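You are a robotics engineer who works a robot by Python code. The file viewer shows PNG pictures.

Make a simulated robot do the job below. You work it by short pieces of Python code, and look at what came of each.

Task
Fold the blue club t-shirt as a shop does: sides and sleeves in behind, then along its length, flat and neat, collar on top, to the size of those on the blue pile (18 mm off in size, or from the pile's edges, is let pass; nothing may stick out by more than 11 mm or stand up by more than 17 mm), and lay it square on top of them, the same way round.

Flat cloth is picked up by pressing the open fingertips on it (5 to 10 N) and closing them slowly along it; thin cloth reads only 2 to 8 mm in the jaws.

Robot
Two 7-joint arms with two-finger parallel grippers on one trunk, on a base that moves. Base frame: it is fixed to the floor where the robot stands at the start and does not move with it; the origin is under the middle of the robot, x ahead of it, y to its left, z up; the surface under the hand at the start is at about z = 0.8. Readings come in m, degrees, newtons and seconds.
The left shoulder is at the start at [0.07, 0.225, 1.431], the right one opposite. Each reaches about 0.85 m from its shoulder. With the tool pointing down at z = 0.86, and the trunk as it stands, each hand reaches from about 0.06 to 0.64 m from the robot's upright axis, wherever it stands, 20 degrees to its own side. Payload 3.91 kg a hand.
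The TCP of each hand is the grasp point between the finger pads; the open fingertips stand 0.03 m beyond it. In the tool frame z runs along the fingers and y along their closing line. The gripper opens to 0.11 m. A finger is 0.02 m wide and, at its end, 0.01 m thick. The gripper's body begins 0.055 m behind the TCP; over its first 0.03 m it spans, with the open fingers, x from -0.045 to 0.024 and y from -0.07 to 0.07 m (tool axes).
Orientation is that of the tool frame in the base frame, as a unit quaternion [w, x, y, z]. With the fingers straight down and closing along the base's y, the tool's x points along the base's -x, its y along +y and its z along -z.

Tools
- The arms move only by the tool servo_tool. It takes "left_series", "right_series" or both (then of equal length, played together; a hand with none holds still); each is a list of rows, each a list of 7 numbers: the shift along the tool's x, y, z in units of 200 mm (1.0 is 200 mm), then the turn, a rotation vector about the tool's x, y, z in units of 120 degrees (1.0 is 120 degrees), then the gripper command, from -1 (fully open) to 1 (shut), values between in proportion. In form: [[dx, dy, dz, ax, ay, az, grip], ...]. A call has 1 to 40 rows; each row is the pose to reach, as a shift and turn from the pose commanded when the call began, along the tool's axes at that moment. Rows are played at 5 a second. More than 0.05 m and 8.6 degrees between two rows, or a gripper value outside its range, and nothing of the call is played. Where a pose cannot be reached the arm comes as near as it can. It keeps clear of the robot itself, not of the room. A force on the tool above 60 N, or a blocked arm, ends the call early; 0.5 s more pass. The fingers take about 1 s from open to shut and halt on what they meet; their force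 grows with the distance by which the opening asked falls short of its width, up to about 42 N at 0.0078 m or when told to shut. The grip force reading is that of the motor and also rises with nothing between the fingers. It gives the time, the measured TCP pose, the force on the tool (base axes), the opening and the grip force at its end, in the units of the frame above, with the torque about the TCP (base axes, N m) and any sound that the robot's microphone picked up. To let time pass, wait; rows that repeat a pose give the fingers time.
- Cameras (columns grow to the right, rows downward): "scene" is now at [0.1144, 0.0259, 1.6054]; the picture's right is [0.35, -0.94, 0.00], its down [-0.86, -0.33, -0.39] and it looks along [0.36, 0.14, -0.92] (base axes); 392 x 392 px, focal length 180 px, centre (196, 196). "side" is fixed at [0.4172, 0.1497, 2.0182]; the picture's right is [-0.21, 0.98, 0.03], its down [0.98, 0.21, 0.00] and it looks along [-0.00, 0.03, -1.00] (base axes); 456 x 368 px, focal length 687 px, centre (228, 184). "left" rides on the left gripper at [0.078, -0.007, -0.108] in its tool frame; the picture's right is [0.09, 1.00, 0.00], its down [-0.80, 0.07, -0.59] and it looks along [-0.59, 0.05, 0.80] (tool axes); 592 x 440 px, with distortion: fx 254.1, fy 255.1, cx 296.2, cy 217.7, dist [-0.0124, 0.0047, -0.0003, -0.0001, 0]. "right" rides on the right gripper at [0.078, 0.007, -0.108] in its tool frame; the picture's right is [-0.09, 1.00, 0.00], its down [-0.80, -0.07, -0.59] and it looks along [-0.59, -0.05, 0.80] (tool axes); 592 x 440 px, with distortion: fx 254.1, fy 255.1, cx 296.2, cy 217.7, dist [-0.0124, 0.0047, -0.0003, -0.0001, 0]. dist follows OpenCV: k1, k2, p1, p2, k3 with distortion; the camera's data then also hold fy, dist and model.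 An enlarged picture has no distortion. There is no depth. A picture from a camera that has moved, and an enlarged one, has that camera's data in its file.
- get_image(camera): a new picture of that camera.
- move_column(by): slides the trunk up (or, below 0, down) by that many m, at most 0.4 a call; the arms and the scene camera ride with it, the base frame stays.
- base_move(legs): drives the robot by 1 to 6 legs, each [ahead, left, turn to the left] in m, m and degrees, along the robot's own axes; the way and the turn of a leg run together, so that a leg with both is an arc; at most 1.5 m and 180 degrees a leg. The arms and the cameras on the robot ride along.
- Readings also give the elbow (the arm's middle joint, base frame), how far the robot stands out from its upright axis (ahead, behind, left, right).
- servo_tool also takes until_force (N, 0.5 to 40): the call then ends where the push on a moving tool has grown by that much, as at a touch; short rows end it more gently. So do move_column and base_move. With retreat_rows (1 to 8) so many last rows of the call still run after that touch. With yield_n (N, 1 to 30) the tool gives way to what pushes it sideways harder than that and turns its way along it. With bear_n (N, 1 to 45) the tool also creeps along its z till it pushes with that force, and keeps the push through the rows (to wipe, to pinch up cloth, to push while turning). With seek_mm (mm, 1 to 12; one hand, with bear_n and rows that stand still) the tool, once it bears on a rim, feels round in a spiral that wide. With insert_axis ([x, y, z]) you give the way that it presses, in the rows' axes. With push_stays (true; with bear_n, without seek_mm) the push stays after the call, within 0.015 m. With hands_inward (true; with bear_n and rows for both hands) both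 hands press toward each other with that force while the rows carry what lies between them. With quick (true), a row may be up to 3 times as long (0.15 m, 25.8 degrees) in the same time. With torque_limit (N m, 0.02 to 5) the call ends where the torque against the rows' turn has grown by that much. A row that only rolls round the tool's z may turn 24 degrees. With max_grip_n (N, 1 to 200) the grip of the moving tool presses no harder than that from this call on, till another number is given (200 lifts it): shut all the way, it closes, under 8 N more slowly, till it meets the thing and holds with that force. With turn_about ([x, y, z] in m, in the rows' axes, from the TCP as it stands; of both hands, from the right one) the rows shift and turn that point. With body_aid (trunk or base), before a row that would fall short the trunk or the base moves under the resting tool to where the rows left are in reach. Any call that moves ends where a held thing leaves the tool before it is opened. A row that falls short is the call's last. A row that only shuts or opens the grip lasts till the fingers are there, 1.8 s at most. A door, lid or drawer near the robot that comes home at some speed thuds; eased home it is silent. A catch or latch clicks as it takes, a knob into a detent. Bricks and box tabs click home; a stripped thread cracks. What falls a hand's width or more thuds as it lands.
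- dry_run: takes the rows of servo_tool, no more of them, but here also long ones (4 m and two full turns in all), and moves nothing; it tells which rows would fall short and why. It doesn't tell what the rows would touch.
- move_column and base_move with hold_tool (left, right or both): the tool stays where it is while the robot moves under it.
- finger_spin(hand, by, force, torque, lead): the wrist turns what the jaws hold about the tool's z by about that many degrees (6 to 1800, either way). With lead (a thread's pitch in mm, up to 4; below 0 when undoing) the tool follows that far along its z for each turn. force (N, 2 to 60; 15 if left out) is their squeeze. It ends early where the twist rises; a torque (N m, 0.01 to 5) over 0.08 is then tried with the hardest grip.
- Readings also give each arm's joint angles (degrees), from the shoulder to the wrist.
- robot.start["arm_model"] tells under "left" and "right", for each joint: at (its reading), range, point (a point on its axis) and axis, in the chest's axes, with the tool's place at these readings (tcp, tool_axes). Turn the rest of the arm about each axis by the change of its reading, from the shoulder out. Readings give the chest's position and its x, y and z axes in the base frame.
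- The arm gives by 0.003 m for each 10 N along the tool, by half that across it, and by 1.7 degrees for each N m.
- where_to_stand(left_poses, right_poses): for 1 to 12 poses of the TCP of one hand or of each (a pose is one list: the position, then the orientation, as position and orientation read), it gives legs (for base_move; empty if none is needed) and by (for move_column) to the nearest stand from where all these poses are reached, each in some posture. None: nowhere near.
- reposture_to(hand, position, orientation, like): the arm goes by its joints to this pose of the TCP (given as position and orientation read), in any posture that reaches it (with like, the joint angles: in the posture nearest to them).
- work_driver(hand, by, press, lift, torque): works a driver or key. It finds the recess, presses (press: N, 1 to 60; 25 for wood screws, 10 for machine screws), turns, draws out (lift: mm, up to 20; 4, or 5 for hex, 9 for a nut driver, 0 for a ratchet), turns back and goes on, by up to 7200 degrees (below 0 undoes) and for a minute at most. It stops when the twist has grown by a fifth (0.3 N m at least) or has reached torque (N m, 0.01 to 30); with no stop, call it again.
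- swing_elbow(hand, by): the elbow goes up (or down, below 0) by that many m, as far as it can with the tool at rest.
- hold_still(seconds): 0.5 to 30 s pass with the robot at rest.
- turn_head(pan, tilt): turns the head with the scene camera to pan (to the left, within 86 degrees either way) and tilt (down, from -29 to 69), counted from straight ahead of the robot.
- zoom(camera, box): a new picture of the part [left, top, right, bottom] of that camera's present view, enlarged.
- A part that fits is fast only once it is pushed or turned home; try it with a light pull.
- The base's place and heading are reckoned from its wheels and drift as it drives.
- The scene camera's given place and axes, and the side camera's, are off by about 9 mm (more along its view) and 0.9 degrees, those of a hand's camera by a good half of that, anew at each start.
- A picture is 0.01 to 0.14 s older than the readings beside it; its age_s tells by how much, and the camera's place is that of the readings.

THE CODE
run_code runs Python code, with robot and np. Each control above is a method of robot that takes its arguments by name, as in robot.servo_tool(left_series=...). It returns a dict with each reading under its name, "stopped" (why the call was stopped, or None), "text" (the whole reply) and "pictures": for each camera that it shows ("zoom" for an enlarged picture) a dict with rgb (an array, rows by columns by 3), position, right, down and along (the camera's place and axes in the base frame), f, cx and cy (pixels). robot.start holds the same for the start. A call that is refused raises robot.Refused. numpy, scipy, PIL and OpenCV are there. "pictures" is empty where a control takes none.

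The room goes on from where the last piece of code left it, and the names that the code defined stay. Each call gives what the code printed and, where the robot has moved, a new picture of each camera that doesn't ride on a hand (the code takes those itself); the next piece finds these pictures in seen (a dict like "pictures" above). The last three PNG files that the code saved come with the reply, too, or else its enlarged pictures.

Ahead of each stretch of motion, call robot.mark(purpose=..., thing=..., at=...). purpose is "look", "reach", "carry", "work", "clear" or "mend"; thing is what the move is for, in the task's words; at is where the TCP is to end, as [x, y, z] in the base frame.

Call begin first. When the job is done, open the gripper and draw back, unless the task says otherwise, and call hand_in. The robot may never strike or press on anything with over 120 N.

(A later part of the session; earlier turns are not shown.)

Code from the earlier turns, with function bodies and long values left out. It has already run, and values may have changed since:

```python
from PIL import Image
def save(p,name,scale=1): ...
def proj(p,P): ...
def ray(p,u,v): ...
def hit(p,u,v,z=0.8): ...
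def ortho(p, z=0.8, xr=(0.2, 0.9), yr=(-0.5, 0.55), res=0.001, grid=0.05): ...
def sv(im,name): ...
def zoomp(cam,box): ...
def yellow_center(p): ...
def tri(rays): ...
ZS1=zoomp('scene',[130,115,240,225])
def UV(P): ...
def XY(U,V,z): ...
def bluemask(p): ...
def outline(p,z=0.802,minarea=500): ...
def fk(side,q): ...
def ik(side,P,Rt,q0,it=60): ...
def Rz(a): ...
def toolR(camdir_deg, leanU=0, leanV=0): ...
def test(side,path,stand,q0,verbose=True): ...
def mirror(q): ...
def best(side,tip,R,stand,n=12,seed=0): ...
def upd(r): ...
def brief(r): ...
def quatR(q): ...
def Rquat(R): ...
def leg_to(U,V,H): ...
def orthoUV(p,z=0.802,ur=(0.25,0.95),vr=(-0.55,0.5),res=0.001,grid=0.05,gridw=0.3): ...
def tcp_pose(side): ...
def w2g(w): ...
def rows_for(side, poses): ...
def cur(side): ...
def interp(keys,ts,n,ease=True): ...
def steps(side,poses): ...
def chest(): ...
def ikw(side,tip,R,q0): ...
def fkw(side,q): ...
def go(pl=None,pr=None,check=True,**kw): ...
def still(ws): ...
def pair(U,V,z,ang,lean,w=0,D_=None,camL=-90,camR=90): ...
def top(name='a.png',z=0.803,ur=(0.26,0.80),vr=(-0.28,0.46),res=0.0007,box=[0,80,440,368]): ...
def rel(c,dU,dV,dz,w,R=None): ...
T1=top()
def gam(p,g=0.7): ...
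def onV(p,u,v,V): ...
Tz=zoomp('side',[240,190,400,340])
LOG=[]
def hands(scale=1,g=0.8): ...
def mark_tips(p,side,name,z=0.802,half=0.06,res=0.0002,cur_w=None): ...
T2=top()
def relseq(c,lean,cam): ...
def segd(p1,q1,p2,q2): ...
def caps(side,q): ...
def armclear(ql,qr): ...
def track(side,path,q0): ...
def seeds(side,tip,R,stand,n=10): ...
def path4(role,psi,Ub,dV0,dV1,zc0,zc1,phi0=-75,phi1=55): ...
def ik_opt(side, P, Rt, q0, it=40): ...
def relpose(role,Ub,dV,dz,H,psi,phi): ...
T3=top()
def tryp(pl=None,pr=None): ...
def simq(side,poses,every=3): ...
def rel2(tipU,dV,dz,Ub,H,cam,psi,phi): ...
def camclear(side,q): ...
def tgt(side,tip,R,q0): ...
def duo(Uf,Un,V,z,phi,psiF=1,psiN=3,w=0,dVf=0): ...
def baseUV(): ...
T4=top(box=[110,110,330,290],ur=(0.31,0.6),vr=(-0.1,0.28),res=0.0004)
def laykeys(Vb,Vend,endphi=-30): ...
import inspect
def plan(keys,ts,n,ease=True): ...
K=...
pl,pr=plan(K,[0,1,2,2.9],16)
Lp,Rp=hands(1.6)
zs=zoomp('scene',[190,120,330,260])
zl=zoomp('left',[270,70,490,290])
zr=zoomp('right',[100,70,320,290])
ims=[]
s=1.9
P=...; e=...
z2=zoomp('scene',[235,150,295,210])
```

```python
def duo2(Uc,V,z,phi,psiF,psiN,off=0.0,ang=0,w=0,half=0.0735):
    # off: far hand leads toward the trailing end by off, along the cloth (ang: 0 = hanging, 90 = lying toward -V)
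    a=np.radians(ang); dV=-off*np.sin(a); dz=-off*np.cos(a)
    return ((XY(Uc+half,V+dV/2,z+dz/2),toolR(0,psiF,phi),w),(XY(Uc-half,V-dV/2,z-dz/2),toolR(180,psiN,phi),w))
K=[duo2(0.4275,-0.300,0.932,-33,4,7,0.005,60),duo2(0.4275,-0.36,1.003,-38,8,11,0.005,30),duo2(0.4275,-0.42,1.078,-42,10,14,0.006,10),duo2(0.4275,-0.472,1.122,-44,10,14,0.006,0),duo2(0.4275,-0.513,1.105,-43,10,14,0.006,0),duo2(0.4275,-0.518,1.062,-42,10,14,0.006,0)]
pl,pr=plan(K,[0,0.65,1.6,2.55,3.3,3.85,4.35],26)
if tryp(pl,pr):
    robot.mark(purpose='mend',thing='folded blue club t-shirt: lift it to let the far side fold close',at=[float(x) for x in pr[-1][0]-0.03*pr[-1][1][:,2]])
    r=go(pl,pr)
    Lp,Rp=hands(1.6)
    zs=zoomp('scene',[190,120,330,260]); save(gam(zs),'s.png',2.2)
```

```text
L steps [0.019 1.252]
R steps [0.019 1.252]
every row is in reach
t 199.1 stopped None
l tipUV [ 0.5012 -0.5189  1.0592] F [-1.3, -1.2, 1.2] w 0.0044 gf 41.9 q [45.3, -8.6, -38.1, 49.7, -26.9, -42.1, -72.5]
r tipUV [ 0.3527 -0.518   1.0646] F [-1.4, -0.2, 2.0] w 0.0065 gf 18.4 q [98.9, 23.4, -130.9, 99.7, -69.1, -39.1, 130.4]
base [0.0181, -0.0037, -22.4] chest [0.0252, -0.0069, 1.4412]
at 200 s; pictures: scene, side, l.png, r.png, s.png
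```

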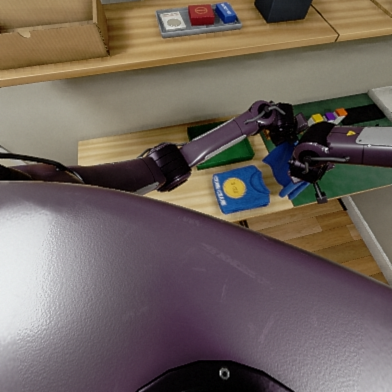

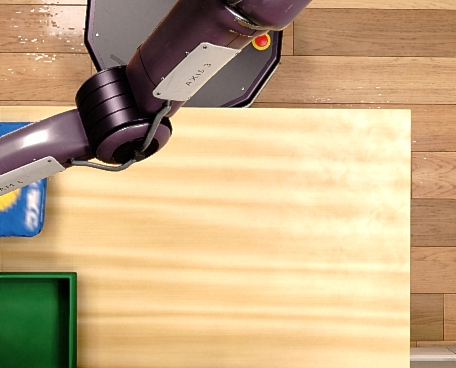

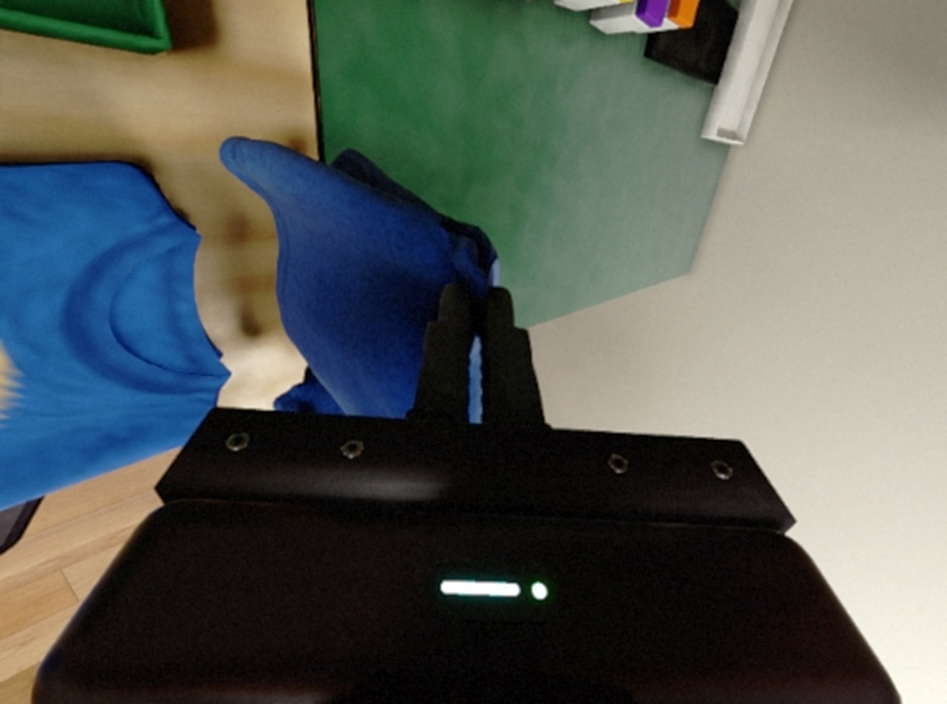

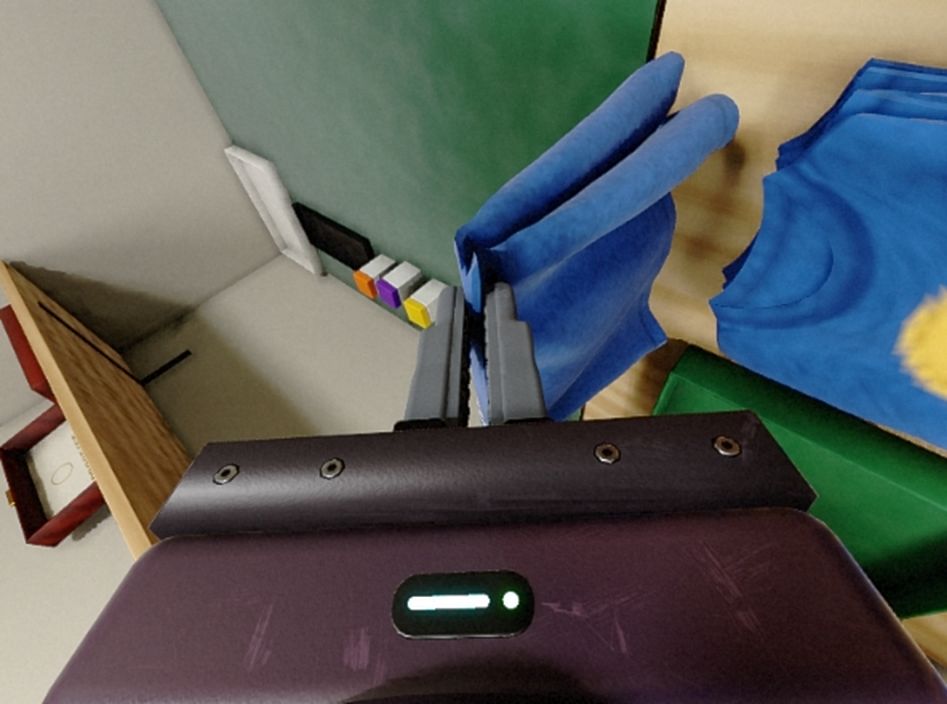

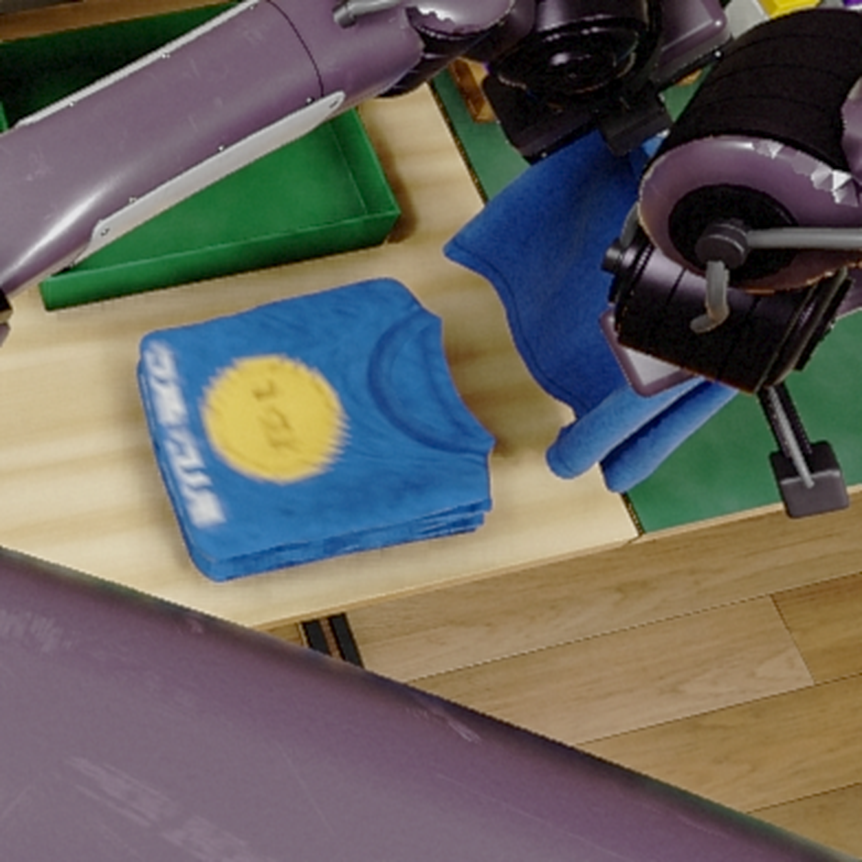

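```python
s=1.6
for nm,(a,b) in {'far hem':((222,155),(667,342)),'near hem':((274,404),(738,112)),'pile far collar tip':((201,236),(710,302)),'pile near collar tip':((231,375),(763,179))}.items():
    P,e=tri([ray(Lp,a[0]/s,a[1]/s),ray(Rp,b[0]/s,b[1]/s)]); print(nm,UV(P),np.round(e,4))
P,e=tri([ray(Rp,678/s,53/s),ray(zs,617/2.2,490/2.2)]); print('near sh',UV(P),e)
P,e=tri([ray(Rp,722/s,95/s),ray(zs,562/2.2,477/2.2)]); print('near hem',UV(P),e)
for z in (0.82,0.84,0.86,0.88): print(z,'far sh',UV(hit(Lp,348/s,149/s,z)),'far hem',UV(hit(Lp,238/s,137/s,z)),'near sh',UV(hit(Rp,675/s,52/s,z)),'near hem',UV(hit(Rp,718/s,94/s,z)))
zl=zoomp('left',[120,70,340,290]); zr=zoomp('right',[270,20,490,270])
save(gam(zl,0.5),'l.png',1.9); save(gam(zr,0.8),'r.png',1.9)
ims=[np.asarray(orthoUV(gam(p),z=0.86,ur=(0.30,0.58),vr=(-0.55,-0.20),res=0.0006,grid=0.02)) for p in (Lp,Rp,zs)]
Image.fromarray(np.hstack(ims).astype(np.uint8)).save('o.png')
```

```text
far hem [ 0.5363 -0.4818  0.8708] [0.0036 0.0036]
near hem [ 0.3505 -0.4942  0.8604] [0.0014 0.0014]
pile far collar tip [ 0.4877 -0.4656  0.8575] [0.0033 0.0033]
pile near collar tip [ 0.385  -0.468   0.8573] [0.002 0.002]
near sh [ 0.3174 -0.5286  0.8761] [np.float64(0.00404282640007352), np.float64(0.004042826400073404)]
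near hem [ 0.3393 -0.5029  0.8621] [np.float64(0.0033063889844537576), np.float64(0.0033063889844536453)]
0.82 far sh [ 0.5429 -0.5927  0.82  ] far hem [ 0.5456 -0.5098  0.82  ] near sh [ 0.3375 -0.5513  0.82  ] near hem [ 0.3572 -0.5166  0.82  ]
0.84 far sh [ 0.5435 -0.5823  0.84  ] far hem [ 0.546  -0.5042  0.84  ] near sh [ 0.3317 -0.5441  0.84  ] near hem [ 0.3502 -0.5116  0.84  ]
0.86 far sh [ 0.5442 -0.572   0.86  ] far hem [ 0.5465 -0.4986  0.86  ] near sh [ 0.326 -0.537  0.86 ] near hem [ 0.3433 -0.5066  0.86  ]
0.88 far sh [ 0.5448 -0.5616  0.88  ] far hem [ 0.547  -0.4931  0.88  ] near sh [ 0.3202 -0.5299  0.88  ] near hem [ 0.3363 -0.5016  0.88  ]
at 200 s; pictures: l.png, r.png, o.png
```

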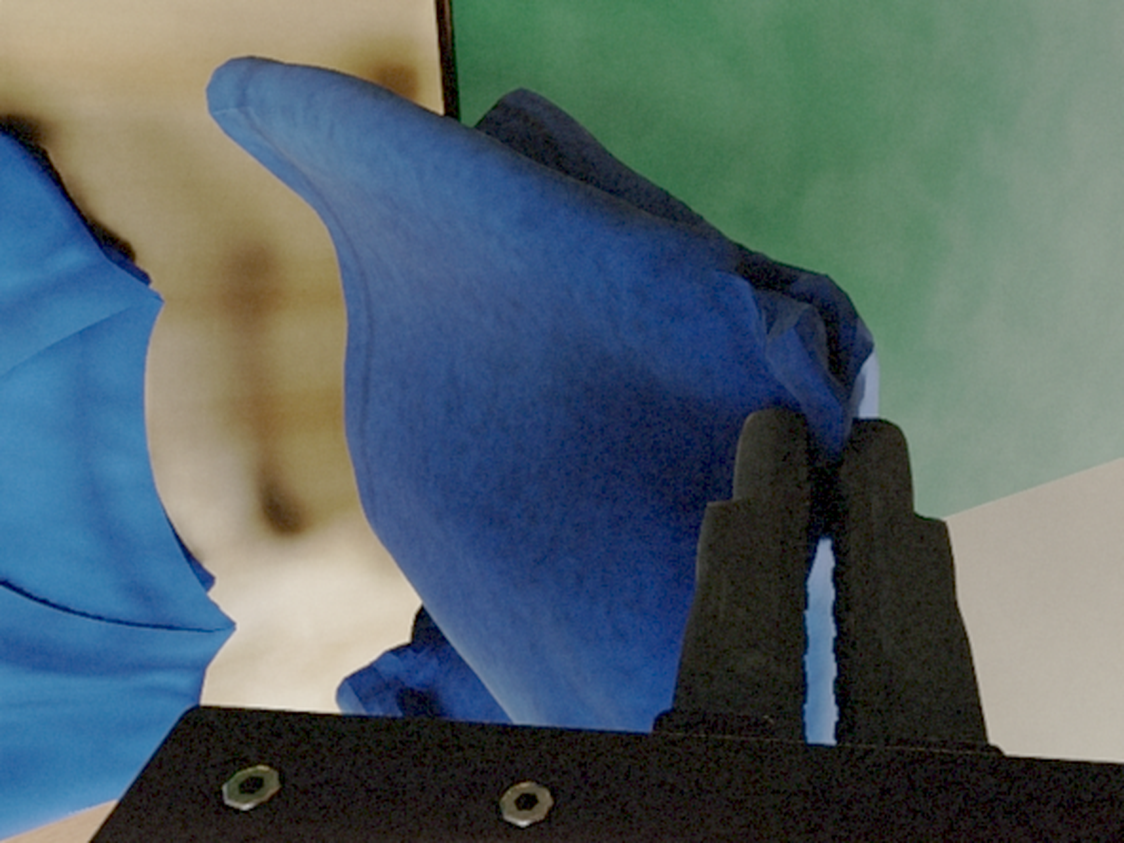

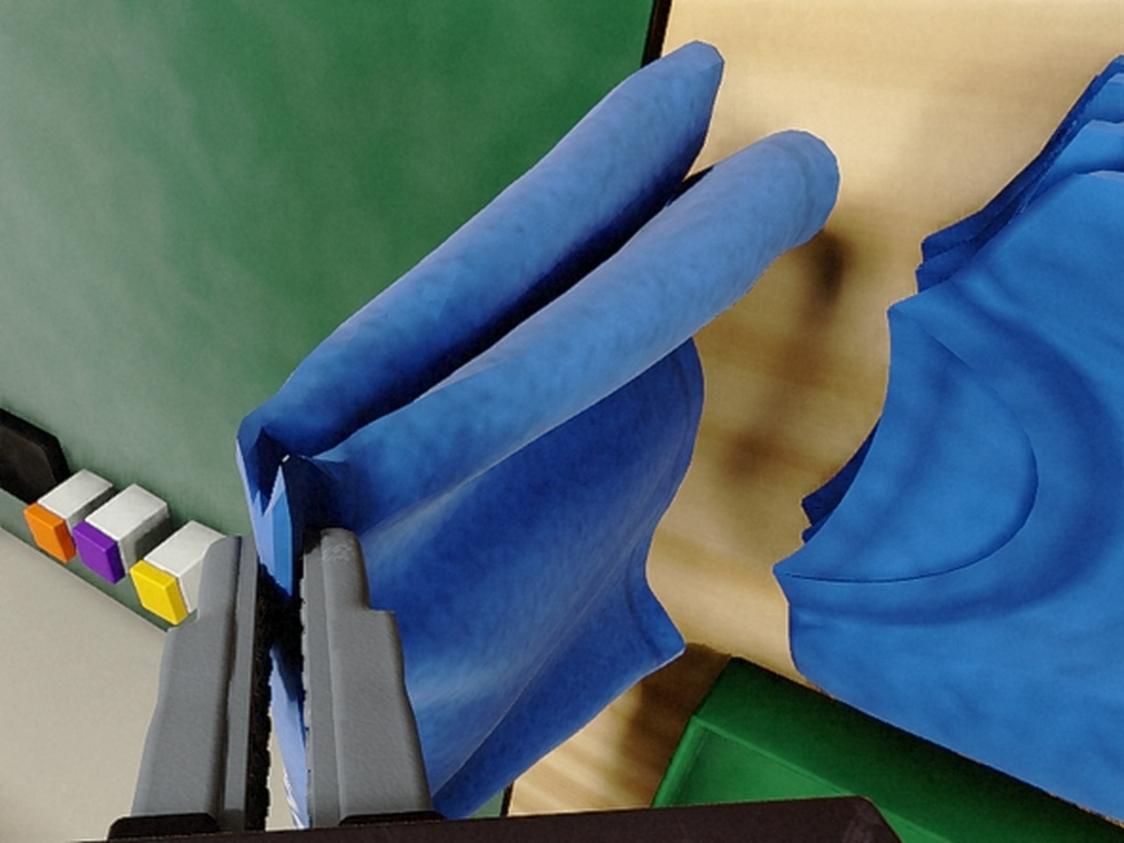

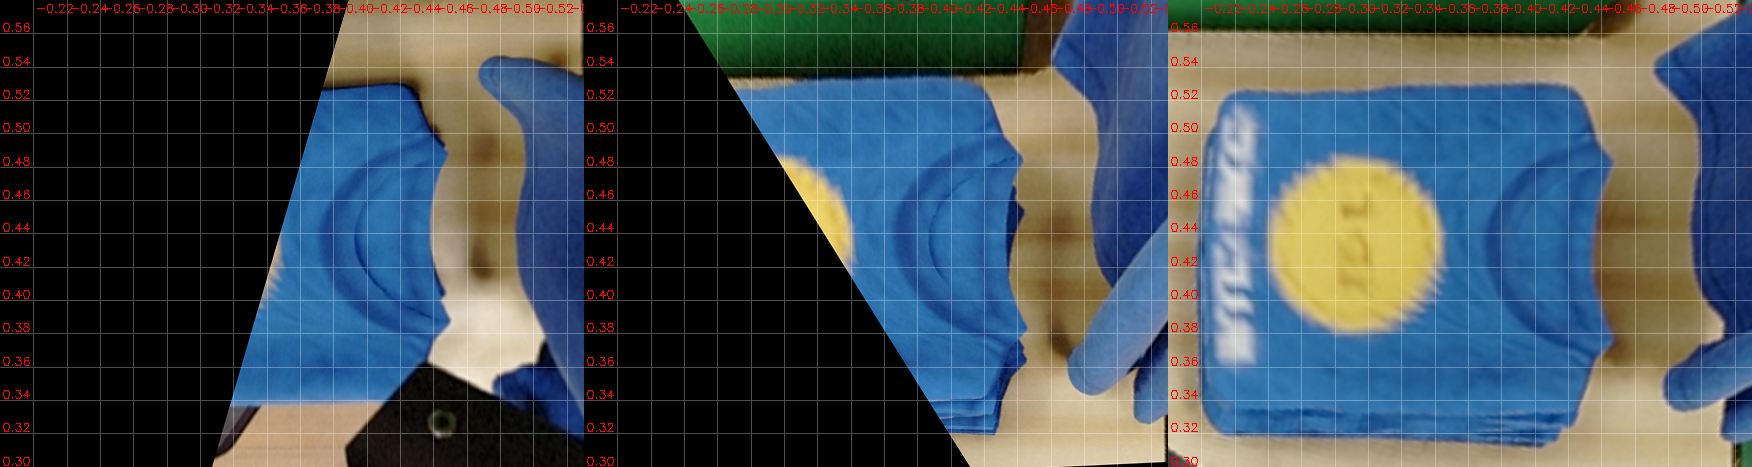

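```python
import glob
g=globals()
print([k for k,v in g.items() if isinstance(v,dict) and 'rgb' in v])
print([k for k,v in g.items() if inspect.isfunction(v)])
print(len(LOG))
for i,(a,b,st) in enumerate(LOG):
    print(i,st['time_s'],np.round(UV(np.array(st['left_position'])),3),st['left_gripper_width'],np.round(UV(np.array(st['right_position'])),3),st['right_gripper_width'],st['robot x, y, heading'],round(st['chest position'][2],2))
print(sorted(glob.glob('*.png')))
```

```text
['L0', 'R0', 'zs', 'z1', 'z2', 'z3', 'ZS1', 'ZS2', 'ZS3', 'p', 'zc', 'P1', 'SH', 'SS1', 'L1', 'R1', 'Lp', 'Rp', 'zz', 'ZH', 'ZB', 'T1', 'za', 'zb', 'Tz', 'T2', 'zr', 'zd', 'T3', 'PZ2', 'PZ3', 'PZ4', 'T4', 'PL1', 'PR1', 'S', 'PL2', 'PR2', 'zs2', 'zl']
['save', 'proj', 'ray', 'hit', 'ortho', 'sv', 'zoomp', 'yellow_center', 'tri', 'UV', 'XY', 'bluemask', 'outline', 'fk', 'ik', 'Rz', 'toolR', 'test', 'mirror', 'best', 'upd', 'brief', 'quatR', 'Rquat', 'leg_to', 'orthoUV', 'tcp_pose', 'w2g', 'rows_for', 'cur', 'interp', 'steps', 'chest', 'ikw', 'fkw', 'go', 'still', 'hands', 'pair', 'top', 'rel', 'relseq', 'gam', 'onV', 'mark_tips', 'segd', 'caps', 'armclear', 'track', 'seeds', 'path4', 'ik_opt', 'relpose', 'tryp', 'simq', 'rel2', 'camclear', 'tgt', 'duo', 'baseUV', 'laykeys', 'f', 'plan', 'duo2']
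30
0 48.2 [0.312 0.345 0.881] 0.0296 [ 0.311 -0.091  0.882] 0.0303 [0.0283, 0.1161, 12.5] 1.28
1 52.4 [0.68  0.258 0.852] 0.0296 [ 0.596 -0.092  0.851] 0.0303 [0.0283, 0.1161, 12.5] 1.28
2 58.8 [0.67  0.26  0.832] 0.0017 [ 0.587 -0.096  0.833] 0.0027 [0.0283, 0.1161, 12.5] 1.28
3 65.1 [0.388 0.265 0.849] 0.0017 [ 0.493 -0.096  0.842] 0.0024 [0.0283, 0.1161, 12.5] 1.28
4 68.5 [0.559 0.242 1.015] 0.0017 [ 0.537 -0.096  0.881] 0.0024 [0.0283, 0.1161, 12.5] 1.28
5 72.5 [0.688 0.263 0.867] 0.0017 [ 0.588 -0.096  0.846] 0.0024 [0.0283, 0.1161, 12.5] 1.28
6 73.9 [0.704 0.259 0.856] 0.0017 [ 0.595 -0.096  0.842] 0.0024 [0.0283, 0.1161, 12.5] 1.28
7 79.8 [0.391 0.261 0.853] 0.0017 [ 0.496 -0.096  0.846] 0.0024 [0.0283, 0.1161, 12.5] 1.28
8 87.4 [0.356 0.261 0.898] 0.0299 [ 0.462 -0.096  0.891] 0.0303 [0.0283, 0.1161, 12.5] 1.28
9 94.6 [0.349 0.252 0.857] 0.0 [ 0.477 -0.133  0.859] 0.0 [0.0283, 0.1161, 12.5] 1.28
10 100.9 [0.457 0.311 0.834] 0.1078 [ 0.47  -0.06   0.949] 0.0248 [0.0283, 0.1161, 12.5] 1.28
11 104.3 [0.452 0.17  0.898] 0.1081 [ 0.462 -0.201  1.014] 0.0248 [0.0427, -0.0211, 12.0] 1.35
12 106.9 [0.477 0.064 0.897] 0.1081 [ 0.279 -0.25   1.014] 0.0248 [-0.0062, 0.1319, -22.0] 1.35
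13 115.4 [ 0.53  -0.103  0.856] 0.0282 [ 0.382 -0.102  0.855] 0.0279 [-0.0061, 0.1321, -22.0] 1.35
14 125.9 [ 0.529 -0.103  0.834] 0.0061 [ 0.383 -0.101  0.834] 0.0065 [-0.0061, 0.1321, -22.0] 1.35
15 127.6 [ 0.529 -0.103  0.92 ] 0.002 [ 0.382 -0.102  0.92 ] 0.0034 [-0.0062, 0.1321, -22.0] 1.44
16 133.2 [0.525 0.053 1.002] 0.0024 [0.377 0.054 1.002] 0.0034 [-0.0517, 0.3481, -22.2] 1.44
17 137.8 [0.521 0.18  0.852] 0.0024 [0.371 0.18  0.852] 0.0034 [-0.0517, 0.348, -22.2] 1.44
18 141.3 [0.522 0.205 0.898] 0.0143 [0.372 0.203 0.899] 0.0143 [-0.0517, 0.348, -22.2] 1.44
19 143.1 [0.519 0.077 0.898] 0.0143 [0.369 0.076 0.899] 0.0143 [-0.0326, 0.2233, -22.5] 1.44
20 146.8 [ 0.52  -0.022  0.866] 0.0343 [ 0.371 -0.022  0.866] 0.0343 [-0.0327, 0.2235, -22.5] 1.37
21 156.2 [ 0.52  -0.019  0.84 ] 0.0065 [ 0.371 -0.018  0.837] 0.0078 [-0.0327, 0.2235, -22.5] 1.37
22 161.9 [ 0.519 -0.019  0.908] 0.0048 [ 0.371 -0.019  0.906] 0.0068 [-0.0327, 0.2235, -22.5] 1.44
23 174.2 [ 0.502 -0.145  1.152] 0.0048 [ 0.353 -0.143  1.152] 0.0065 [-0.0327, 0.2235, -22.5] 1.44
24 177.3 [ 0.5   -0.377  1.152] 0.0048 [ 0.351 -0.375  1.152] 0.0065 [0.0181, -0.0039, -22.4] 1.44
25 177.3 [ 0.5   -0.377  1.152] 0.0048 [ 0.351 -0.375  1.152] 0.0065 [0.0181, -0.0039, -22.4] 1.44
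26 183.9 [ 0.5   -0.492  1.062] 0.0048 [ 0.351 -0.491  1.063] 0.0065 [0.0181, -0.0037, -22.4] 1.44
27 188.8 [ 0.503 -0.366  1.019] 0.0048 [ 0.354 -0.367  1.018] 0.0065 [0.0181, -0.0037, -22.4] 1.44
28 192.7 [ 0.5   -0.245  0.914] 0.0048 [ 0.352 -0.24   0.914] 0.0065 [0.0181, -0.0038, -22.4] 1.44
29 199.1 [ 0.496 -0.499  1.081] 0.0044 [ 0.345 -0.499  1.086] 0.0065 [0.0181, -0.0037, -22.4] 1.44
['a.png', 'b.png', 'c.png', 'l.png', 'o.png', 'o0.png', 'o1.png', 'o2.png', 'r.png', 's.png']
at 200 s; pictures: none, as the robot has not moved
```

```python
def pan(ps,name,z=0.803,ur=(0.26,0.80),vr=(-0.2,0.46),res=0.0008):
    ims=[np.asarray(orthoUV(gam(p,0.85),z=z,ur=ur,vr=vr,res=res)) for p in ps]
    Image.fromarray(np.hstack(ims).astype(np.uint8)).save(name)
pan([ZS1,T1],'a.png')
pan([T2,T3],'b.png',z=0.808,ur=(0.28,0.64),res=0.0007)
pan([Tz,T4],'c.png',z=0.812,ur=(0.28,0.64),res=0.0007)
```

```text
at 200 s; pictures: a.png, b.png, c.png
```

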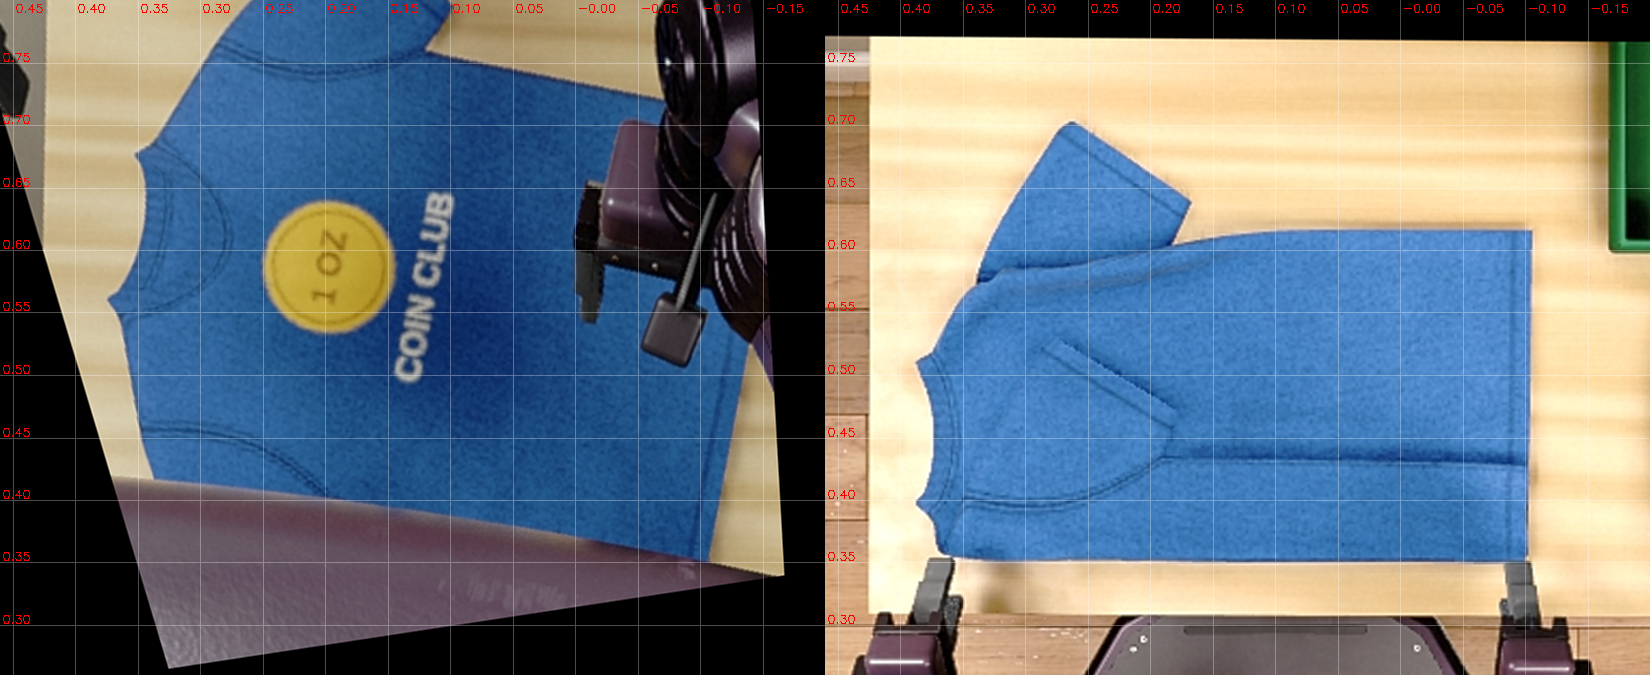

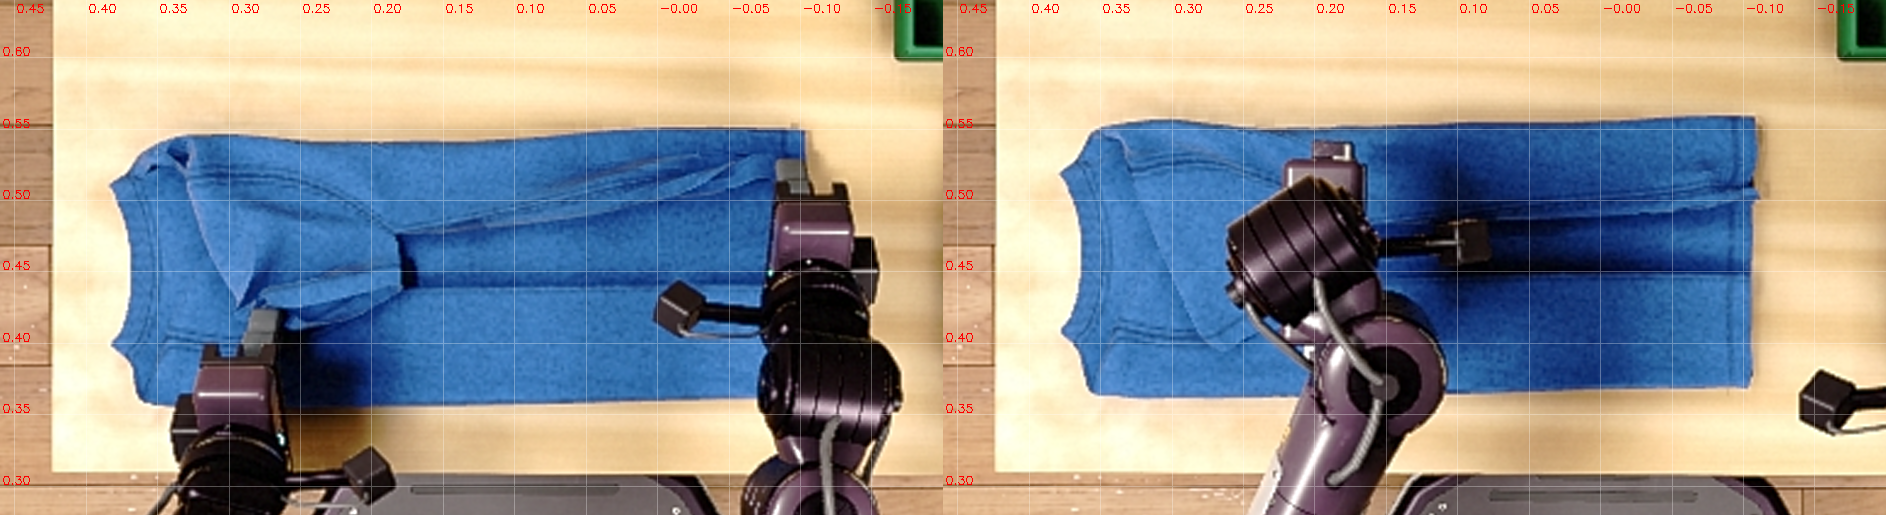

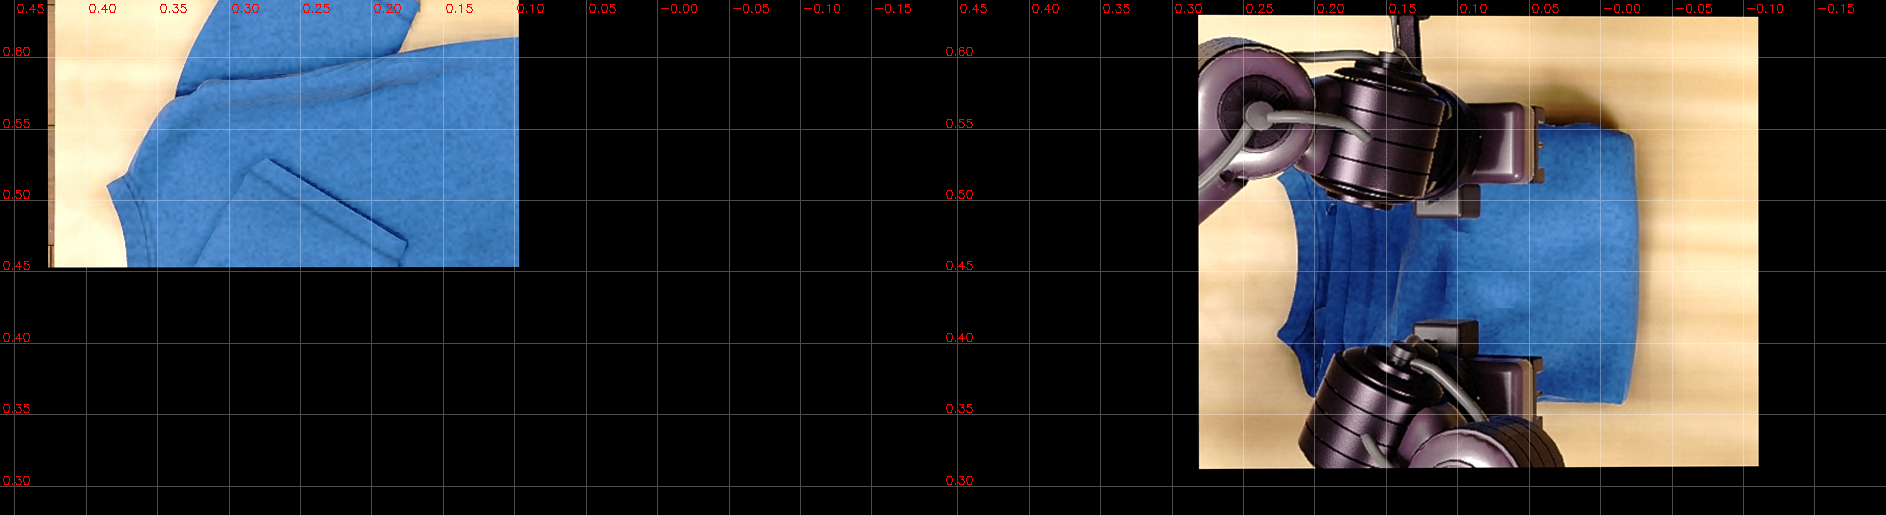

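```python
Uc=0.4275
K=[duo2(Uc,-0.508,1.032,-42,8,14,0.005,0),duo2(Uc,-0.47,1.024,-41,7,14,0.004,5),duo2(Uc,-0.425,1.018,-40,5,13,0.004,15),duo2(Uc,-0.385,0.992,-38,3,11,0.003,30),duo2(Uc,-0.340,0.952,-35,1,9,0.003,50),duo2(Uc,-0.295,0.913,-32,0,7,0.002,70),duo2(Uc,-0.248,0.884,-30,0,5,0.002,90)]
pl,pr=plan(K,[0,0.7,1.5,2.4,3.35,4.55,5.75,6.85],32)
if tryp(pl,pr):
    robot.mark(purpose='carry',thing='folded blue club t-shirt onto the blue pile',at=[float(x) for x in pr[-1][0]-0.03*pr[-1][1][:,2]])
    r=go(pl,pr)
    Lp,Rp=hands(1.6)
    zs=zoomp('scene',[190,120,330,260]); save(gam(zs),'s.png',2.2)
```

```text
L steps [0.013 0.715]
R steps [0.013 0.715]
every row is in reach
t 207.2 stopped None
l tipUV [ 0.501  -0.2489  0.8833] F [-1.9, -1.4, 2.3] w 0.0048 gf 42.4 q [17.8, 17.7, -27.4, 71.0, -47.7, -36.8, -73.2]
r tipUV [ 0.3539 -0.2474  0.8838] F [-2.0, -0.1, 1.7] w 0.0065 gf 18.5 q [64.1, -13.2, -122.7, 63.8, -77.4, -35.2, 143.9]
base [0.0181, -0.0037, -22.4] chest [0.0247, -0.0035, 1.4394]
at 207 s; pictures: scene, side, l.png, r.png, s.png
```

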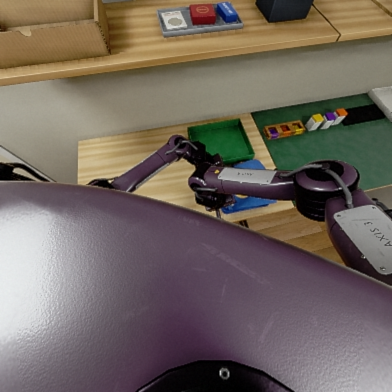

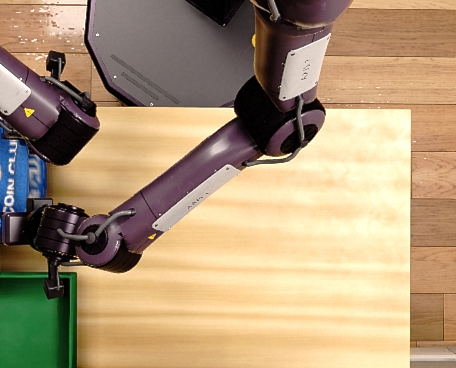

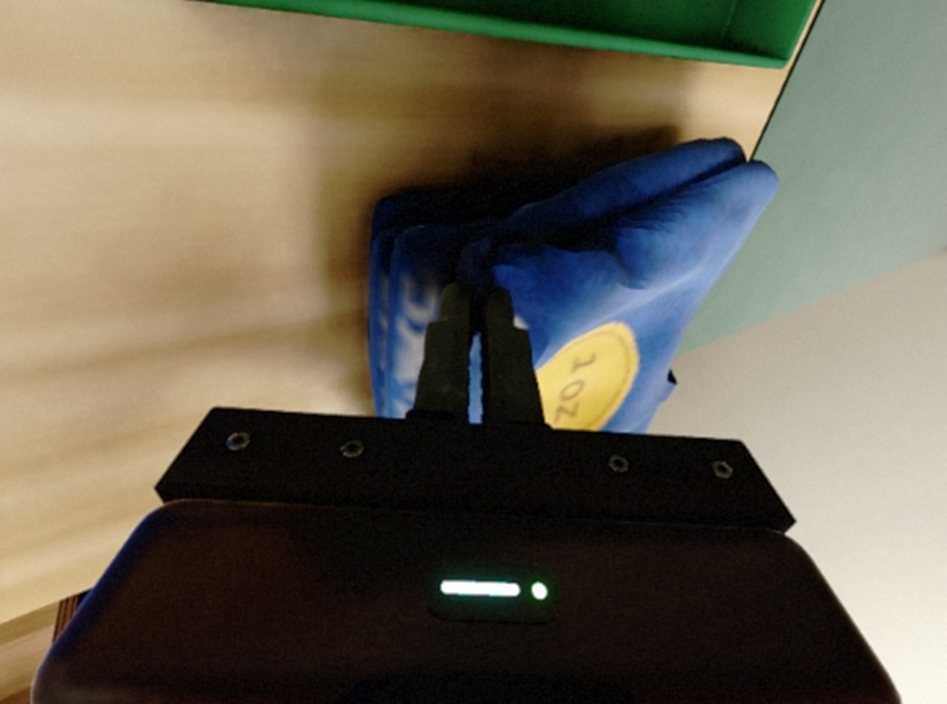

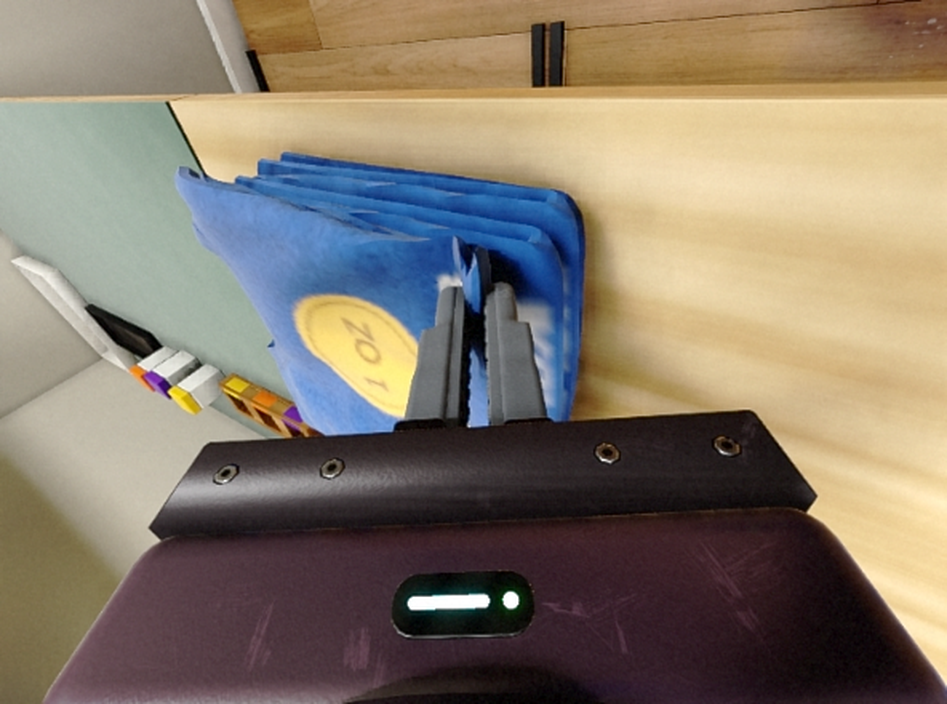

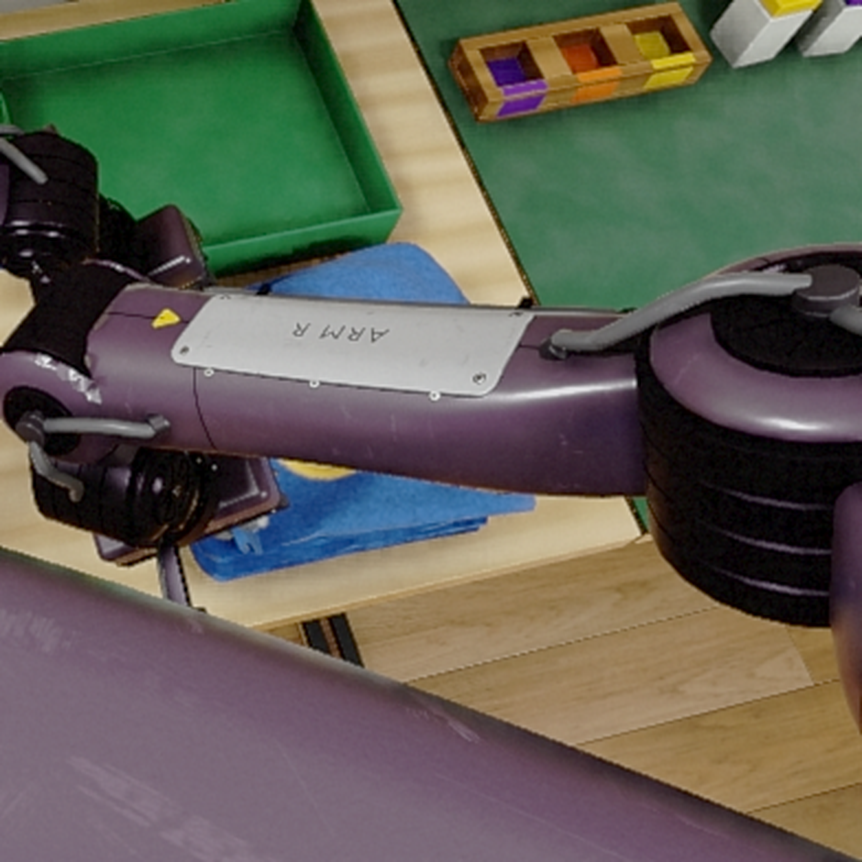

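```python
zl=zoomp('left',[280,60,500,280]); zr=zoomp('right',[90,70,310,290])
save(gam(zl,0.5),'l.png',1.9); save(gam(zr,0.8),'r.png',1.9)
ims=[]
for i,p in enumerate((zl,zr,zs)):
    ims.append(np.asarray(orthoUV(gam(p),z=0.875,ur=(0.30,0.58),vr=(-0.52,-0.20),res=0.0006,grid=0.02)))
Image.fromarray(np.hstack(ims).astype(np.uint8)).save('o.png')
s=1.6
for nm,(a,b) in {'near collar tip':((677,384),(193,232)),'far shoulder':((778,180),(298,418))}.items():
    P,e=tri([ray(Lp,a[0]/s,a[1]/s),ray(Rp,b[0]/s,b[1]/s)]); print(nm,UV(P),np.round(e,4))
P,e=tri([ray(Rp,180/1.6,167/1.6),ray(zs,533/2.2,510/2.2)]); print('near shoulder',UV(P),e)
```

```text
near collar tip [ 0.3665 -0.4699  0.8729] [0.0001 0.0001]
far shoulder [ 0.5351 -0.4474  0.8825] [0.0015 0.0015]
near shoulder [ 0.3234 -0.469   0.8598] [np.float64(0.005741752409342273), np.float64(0.005741752409342502)]
at 207 s; pictures: l.png, r.png, o.png
```

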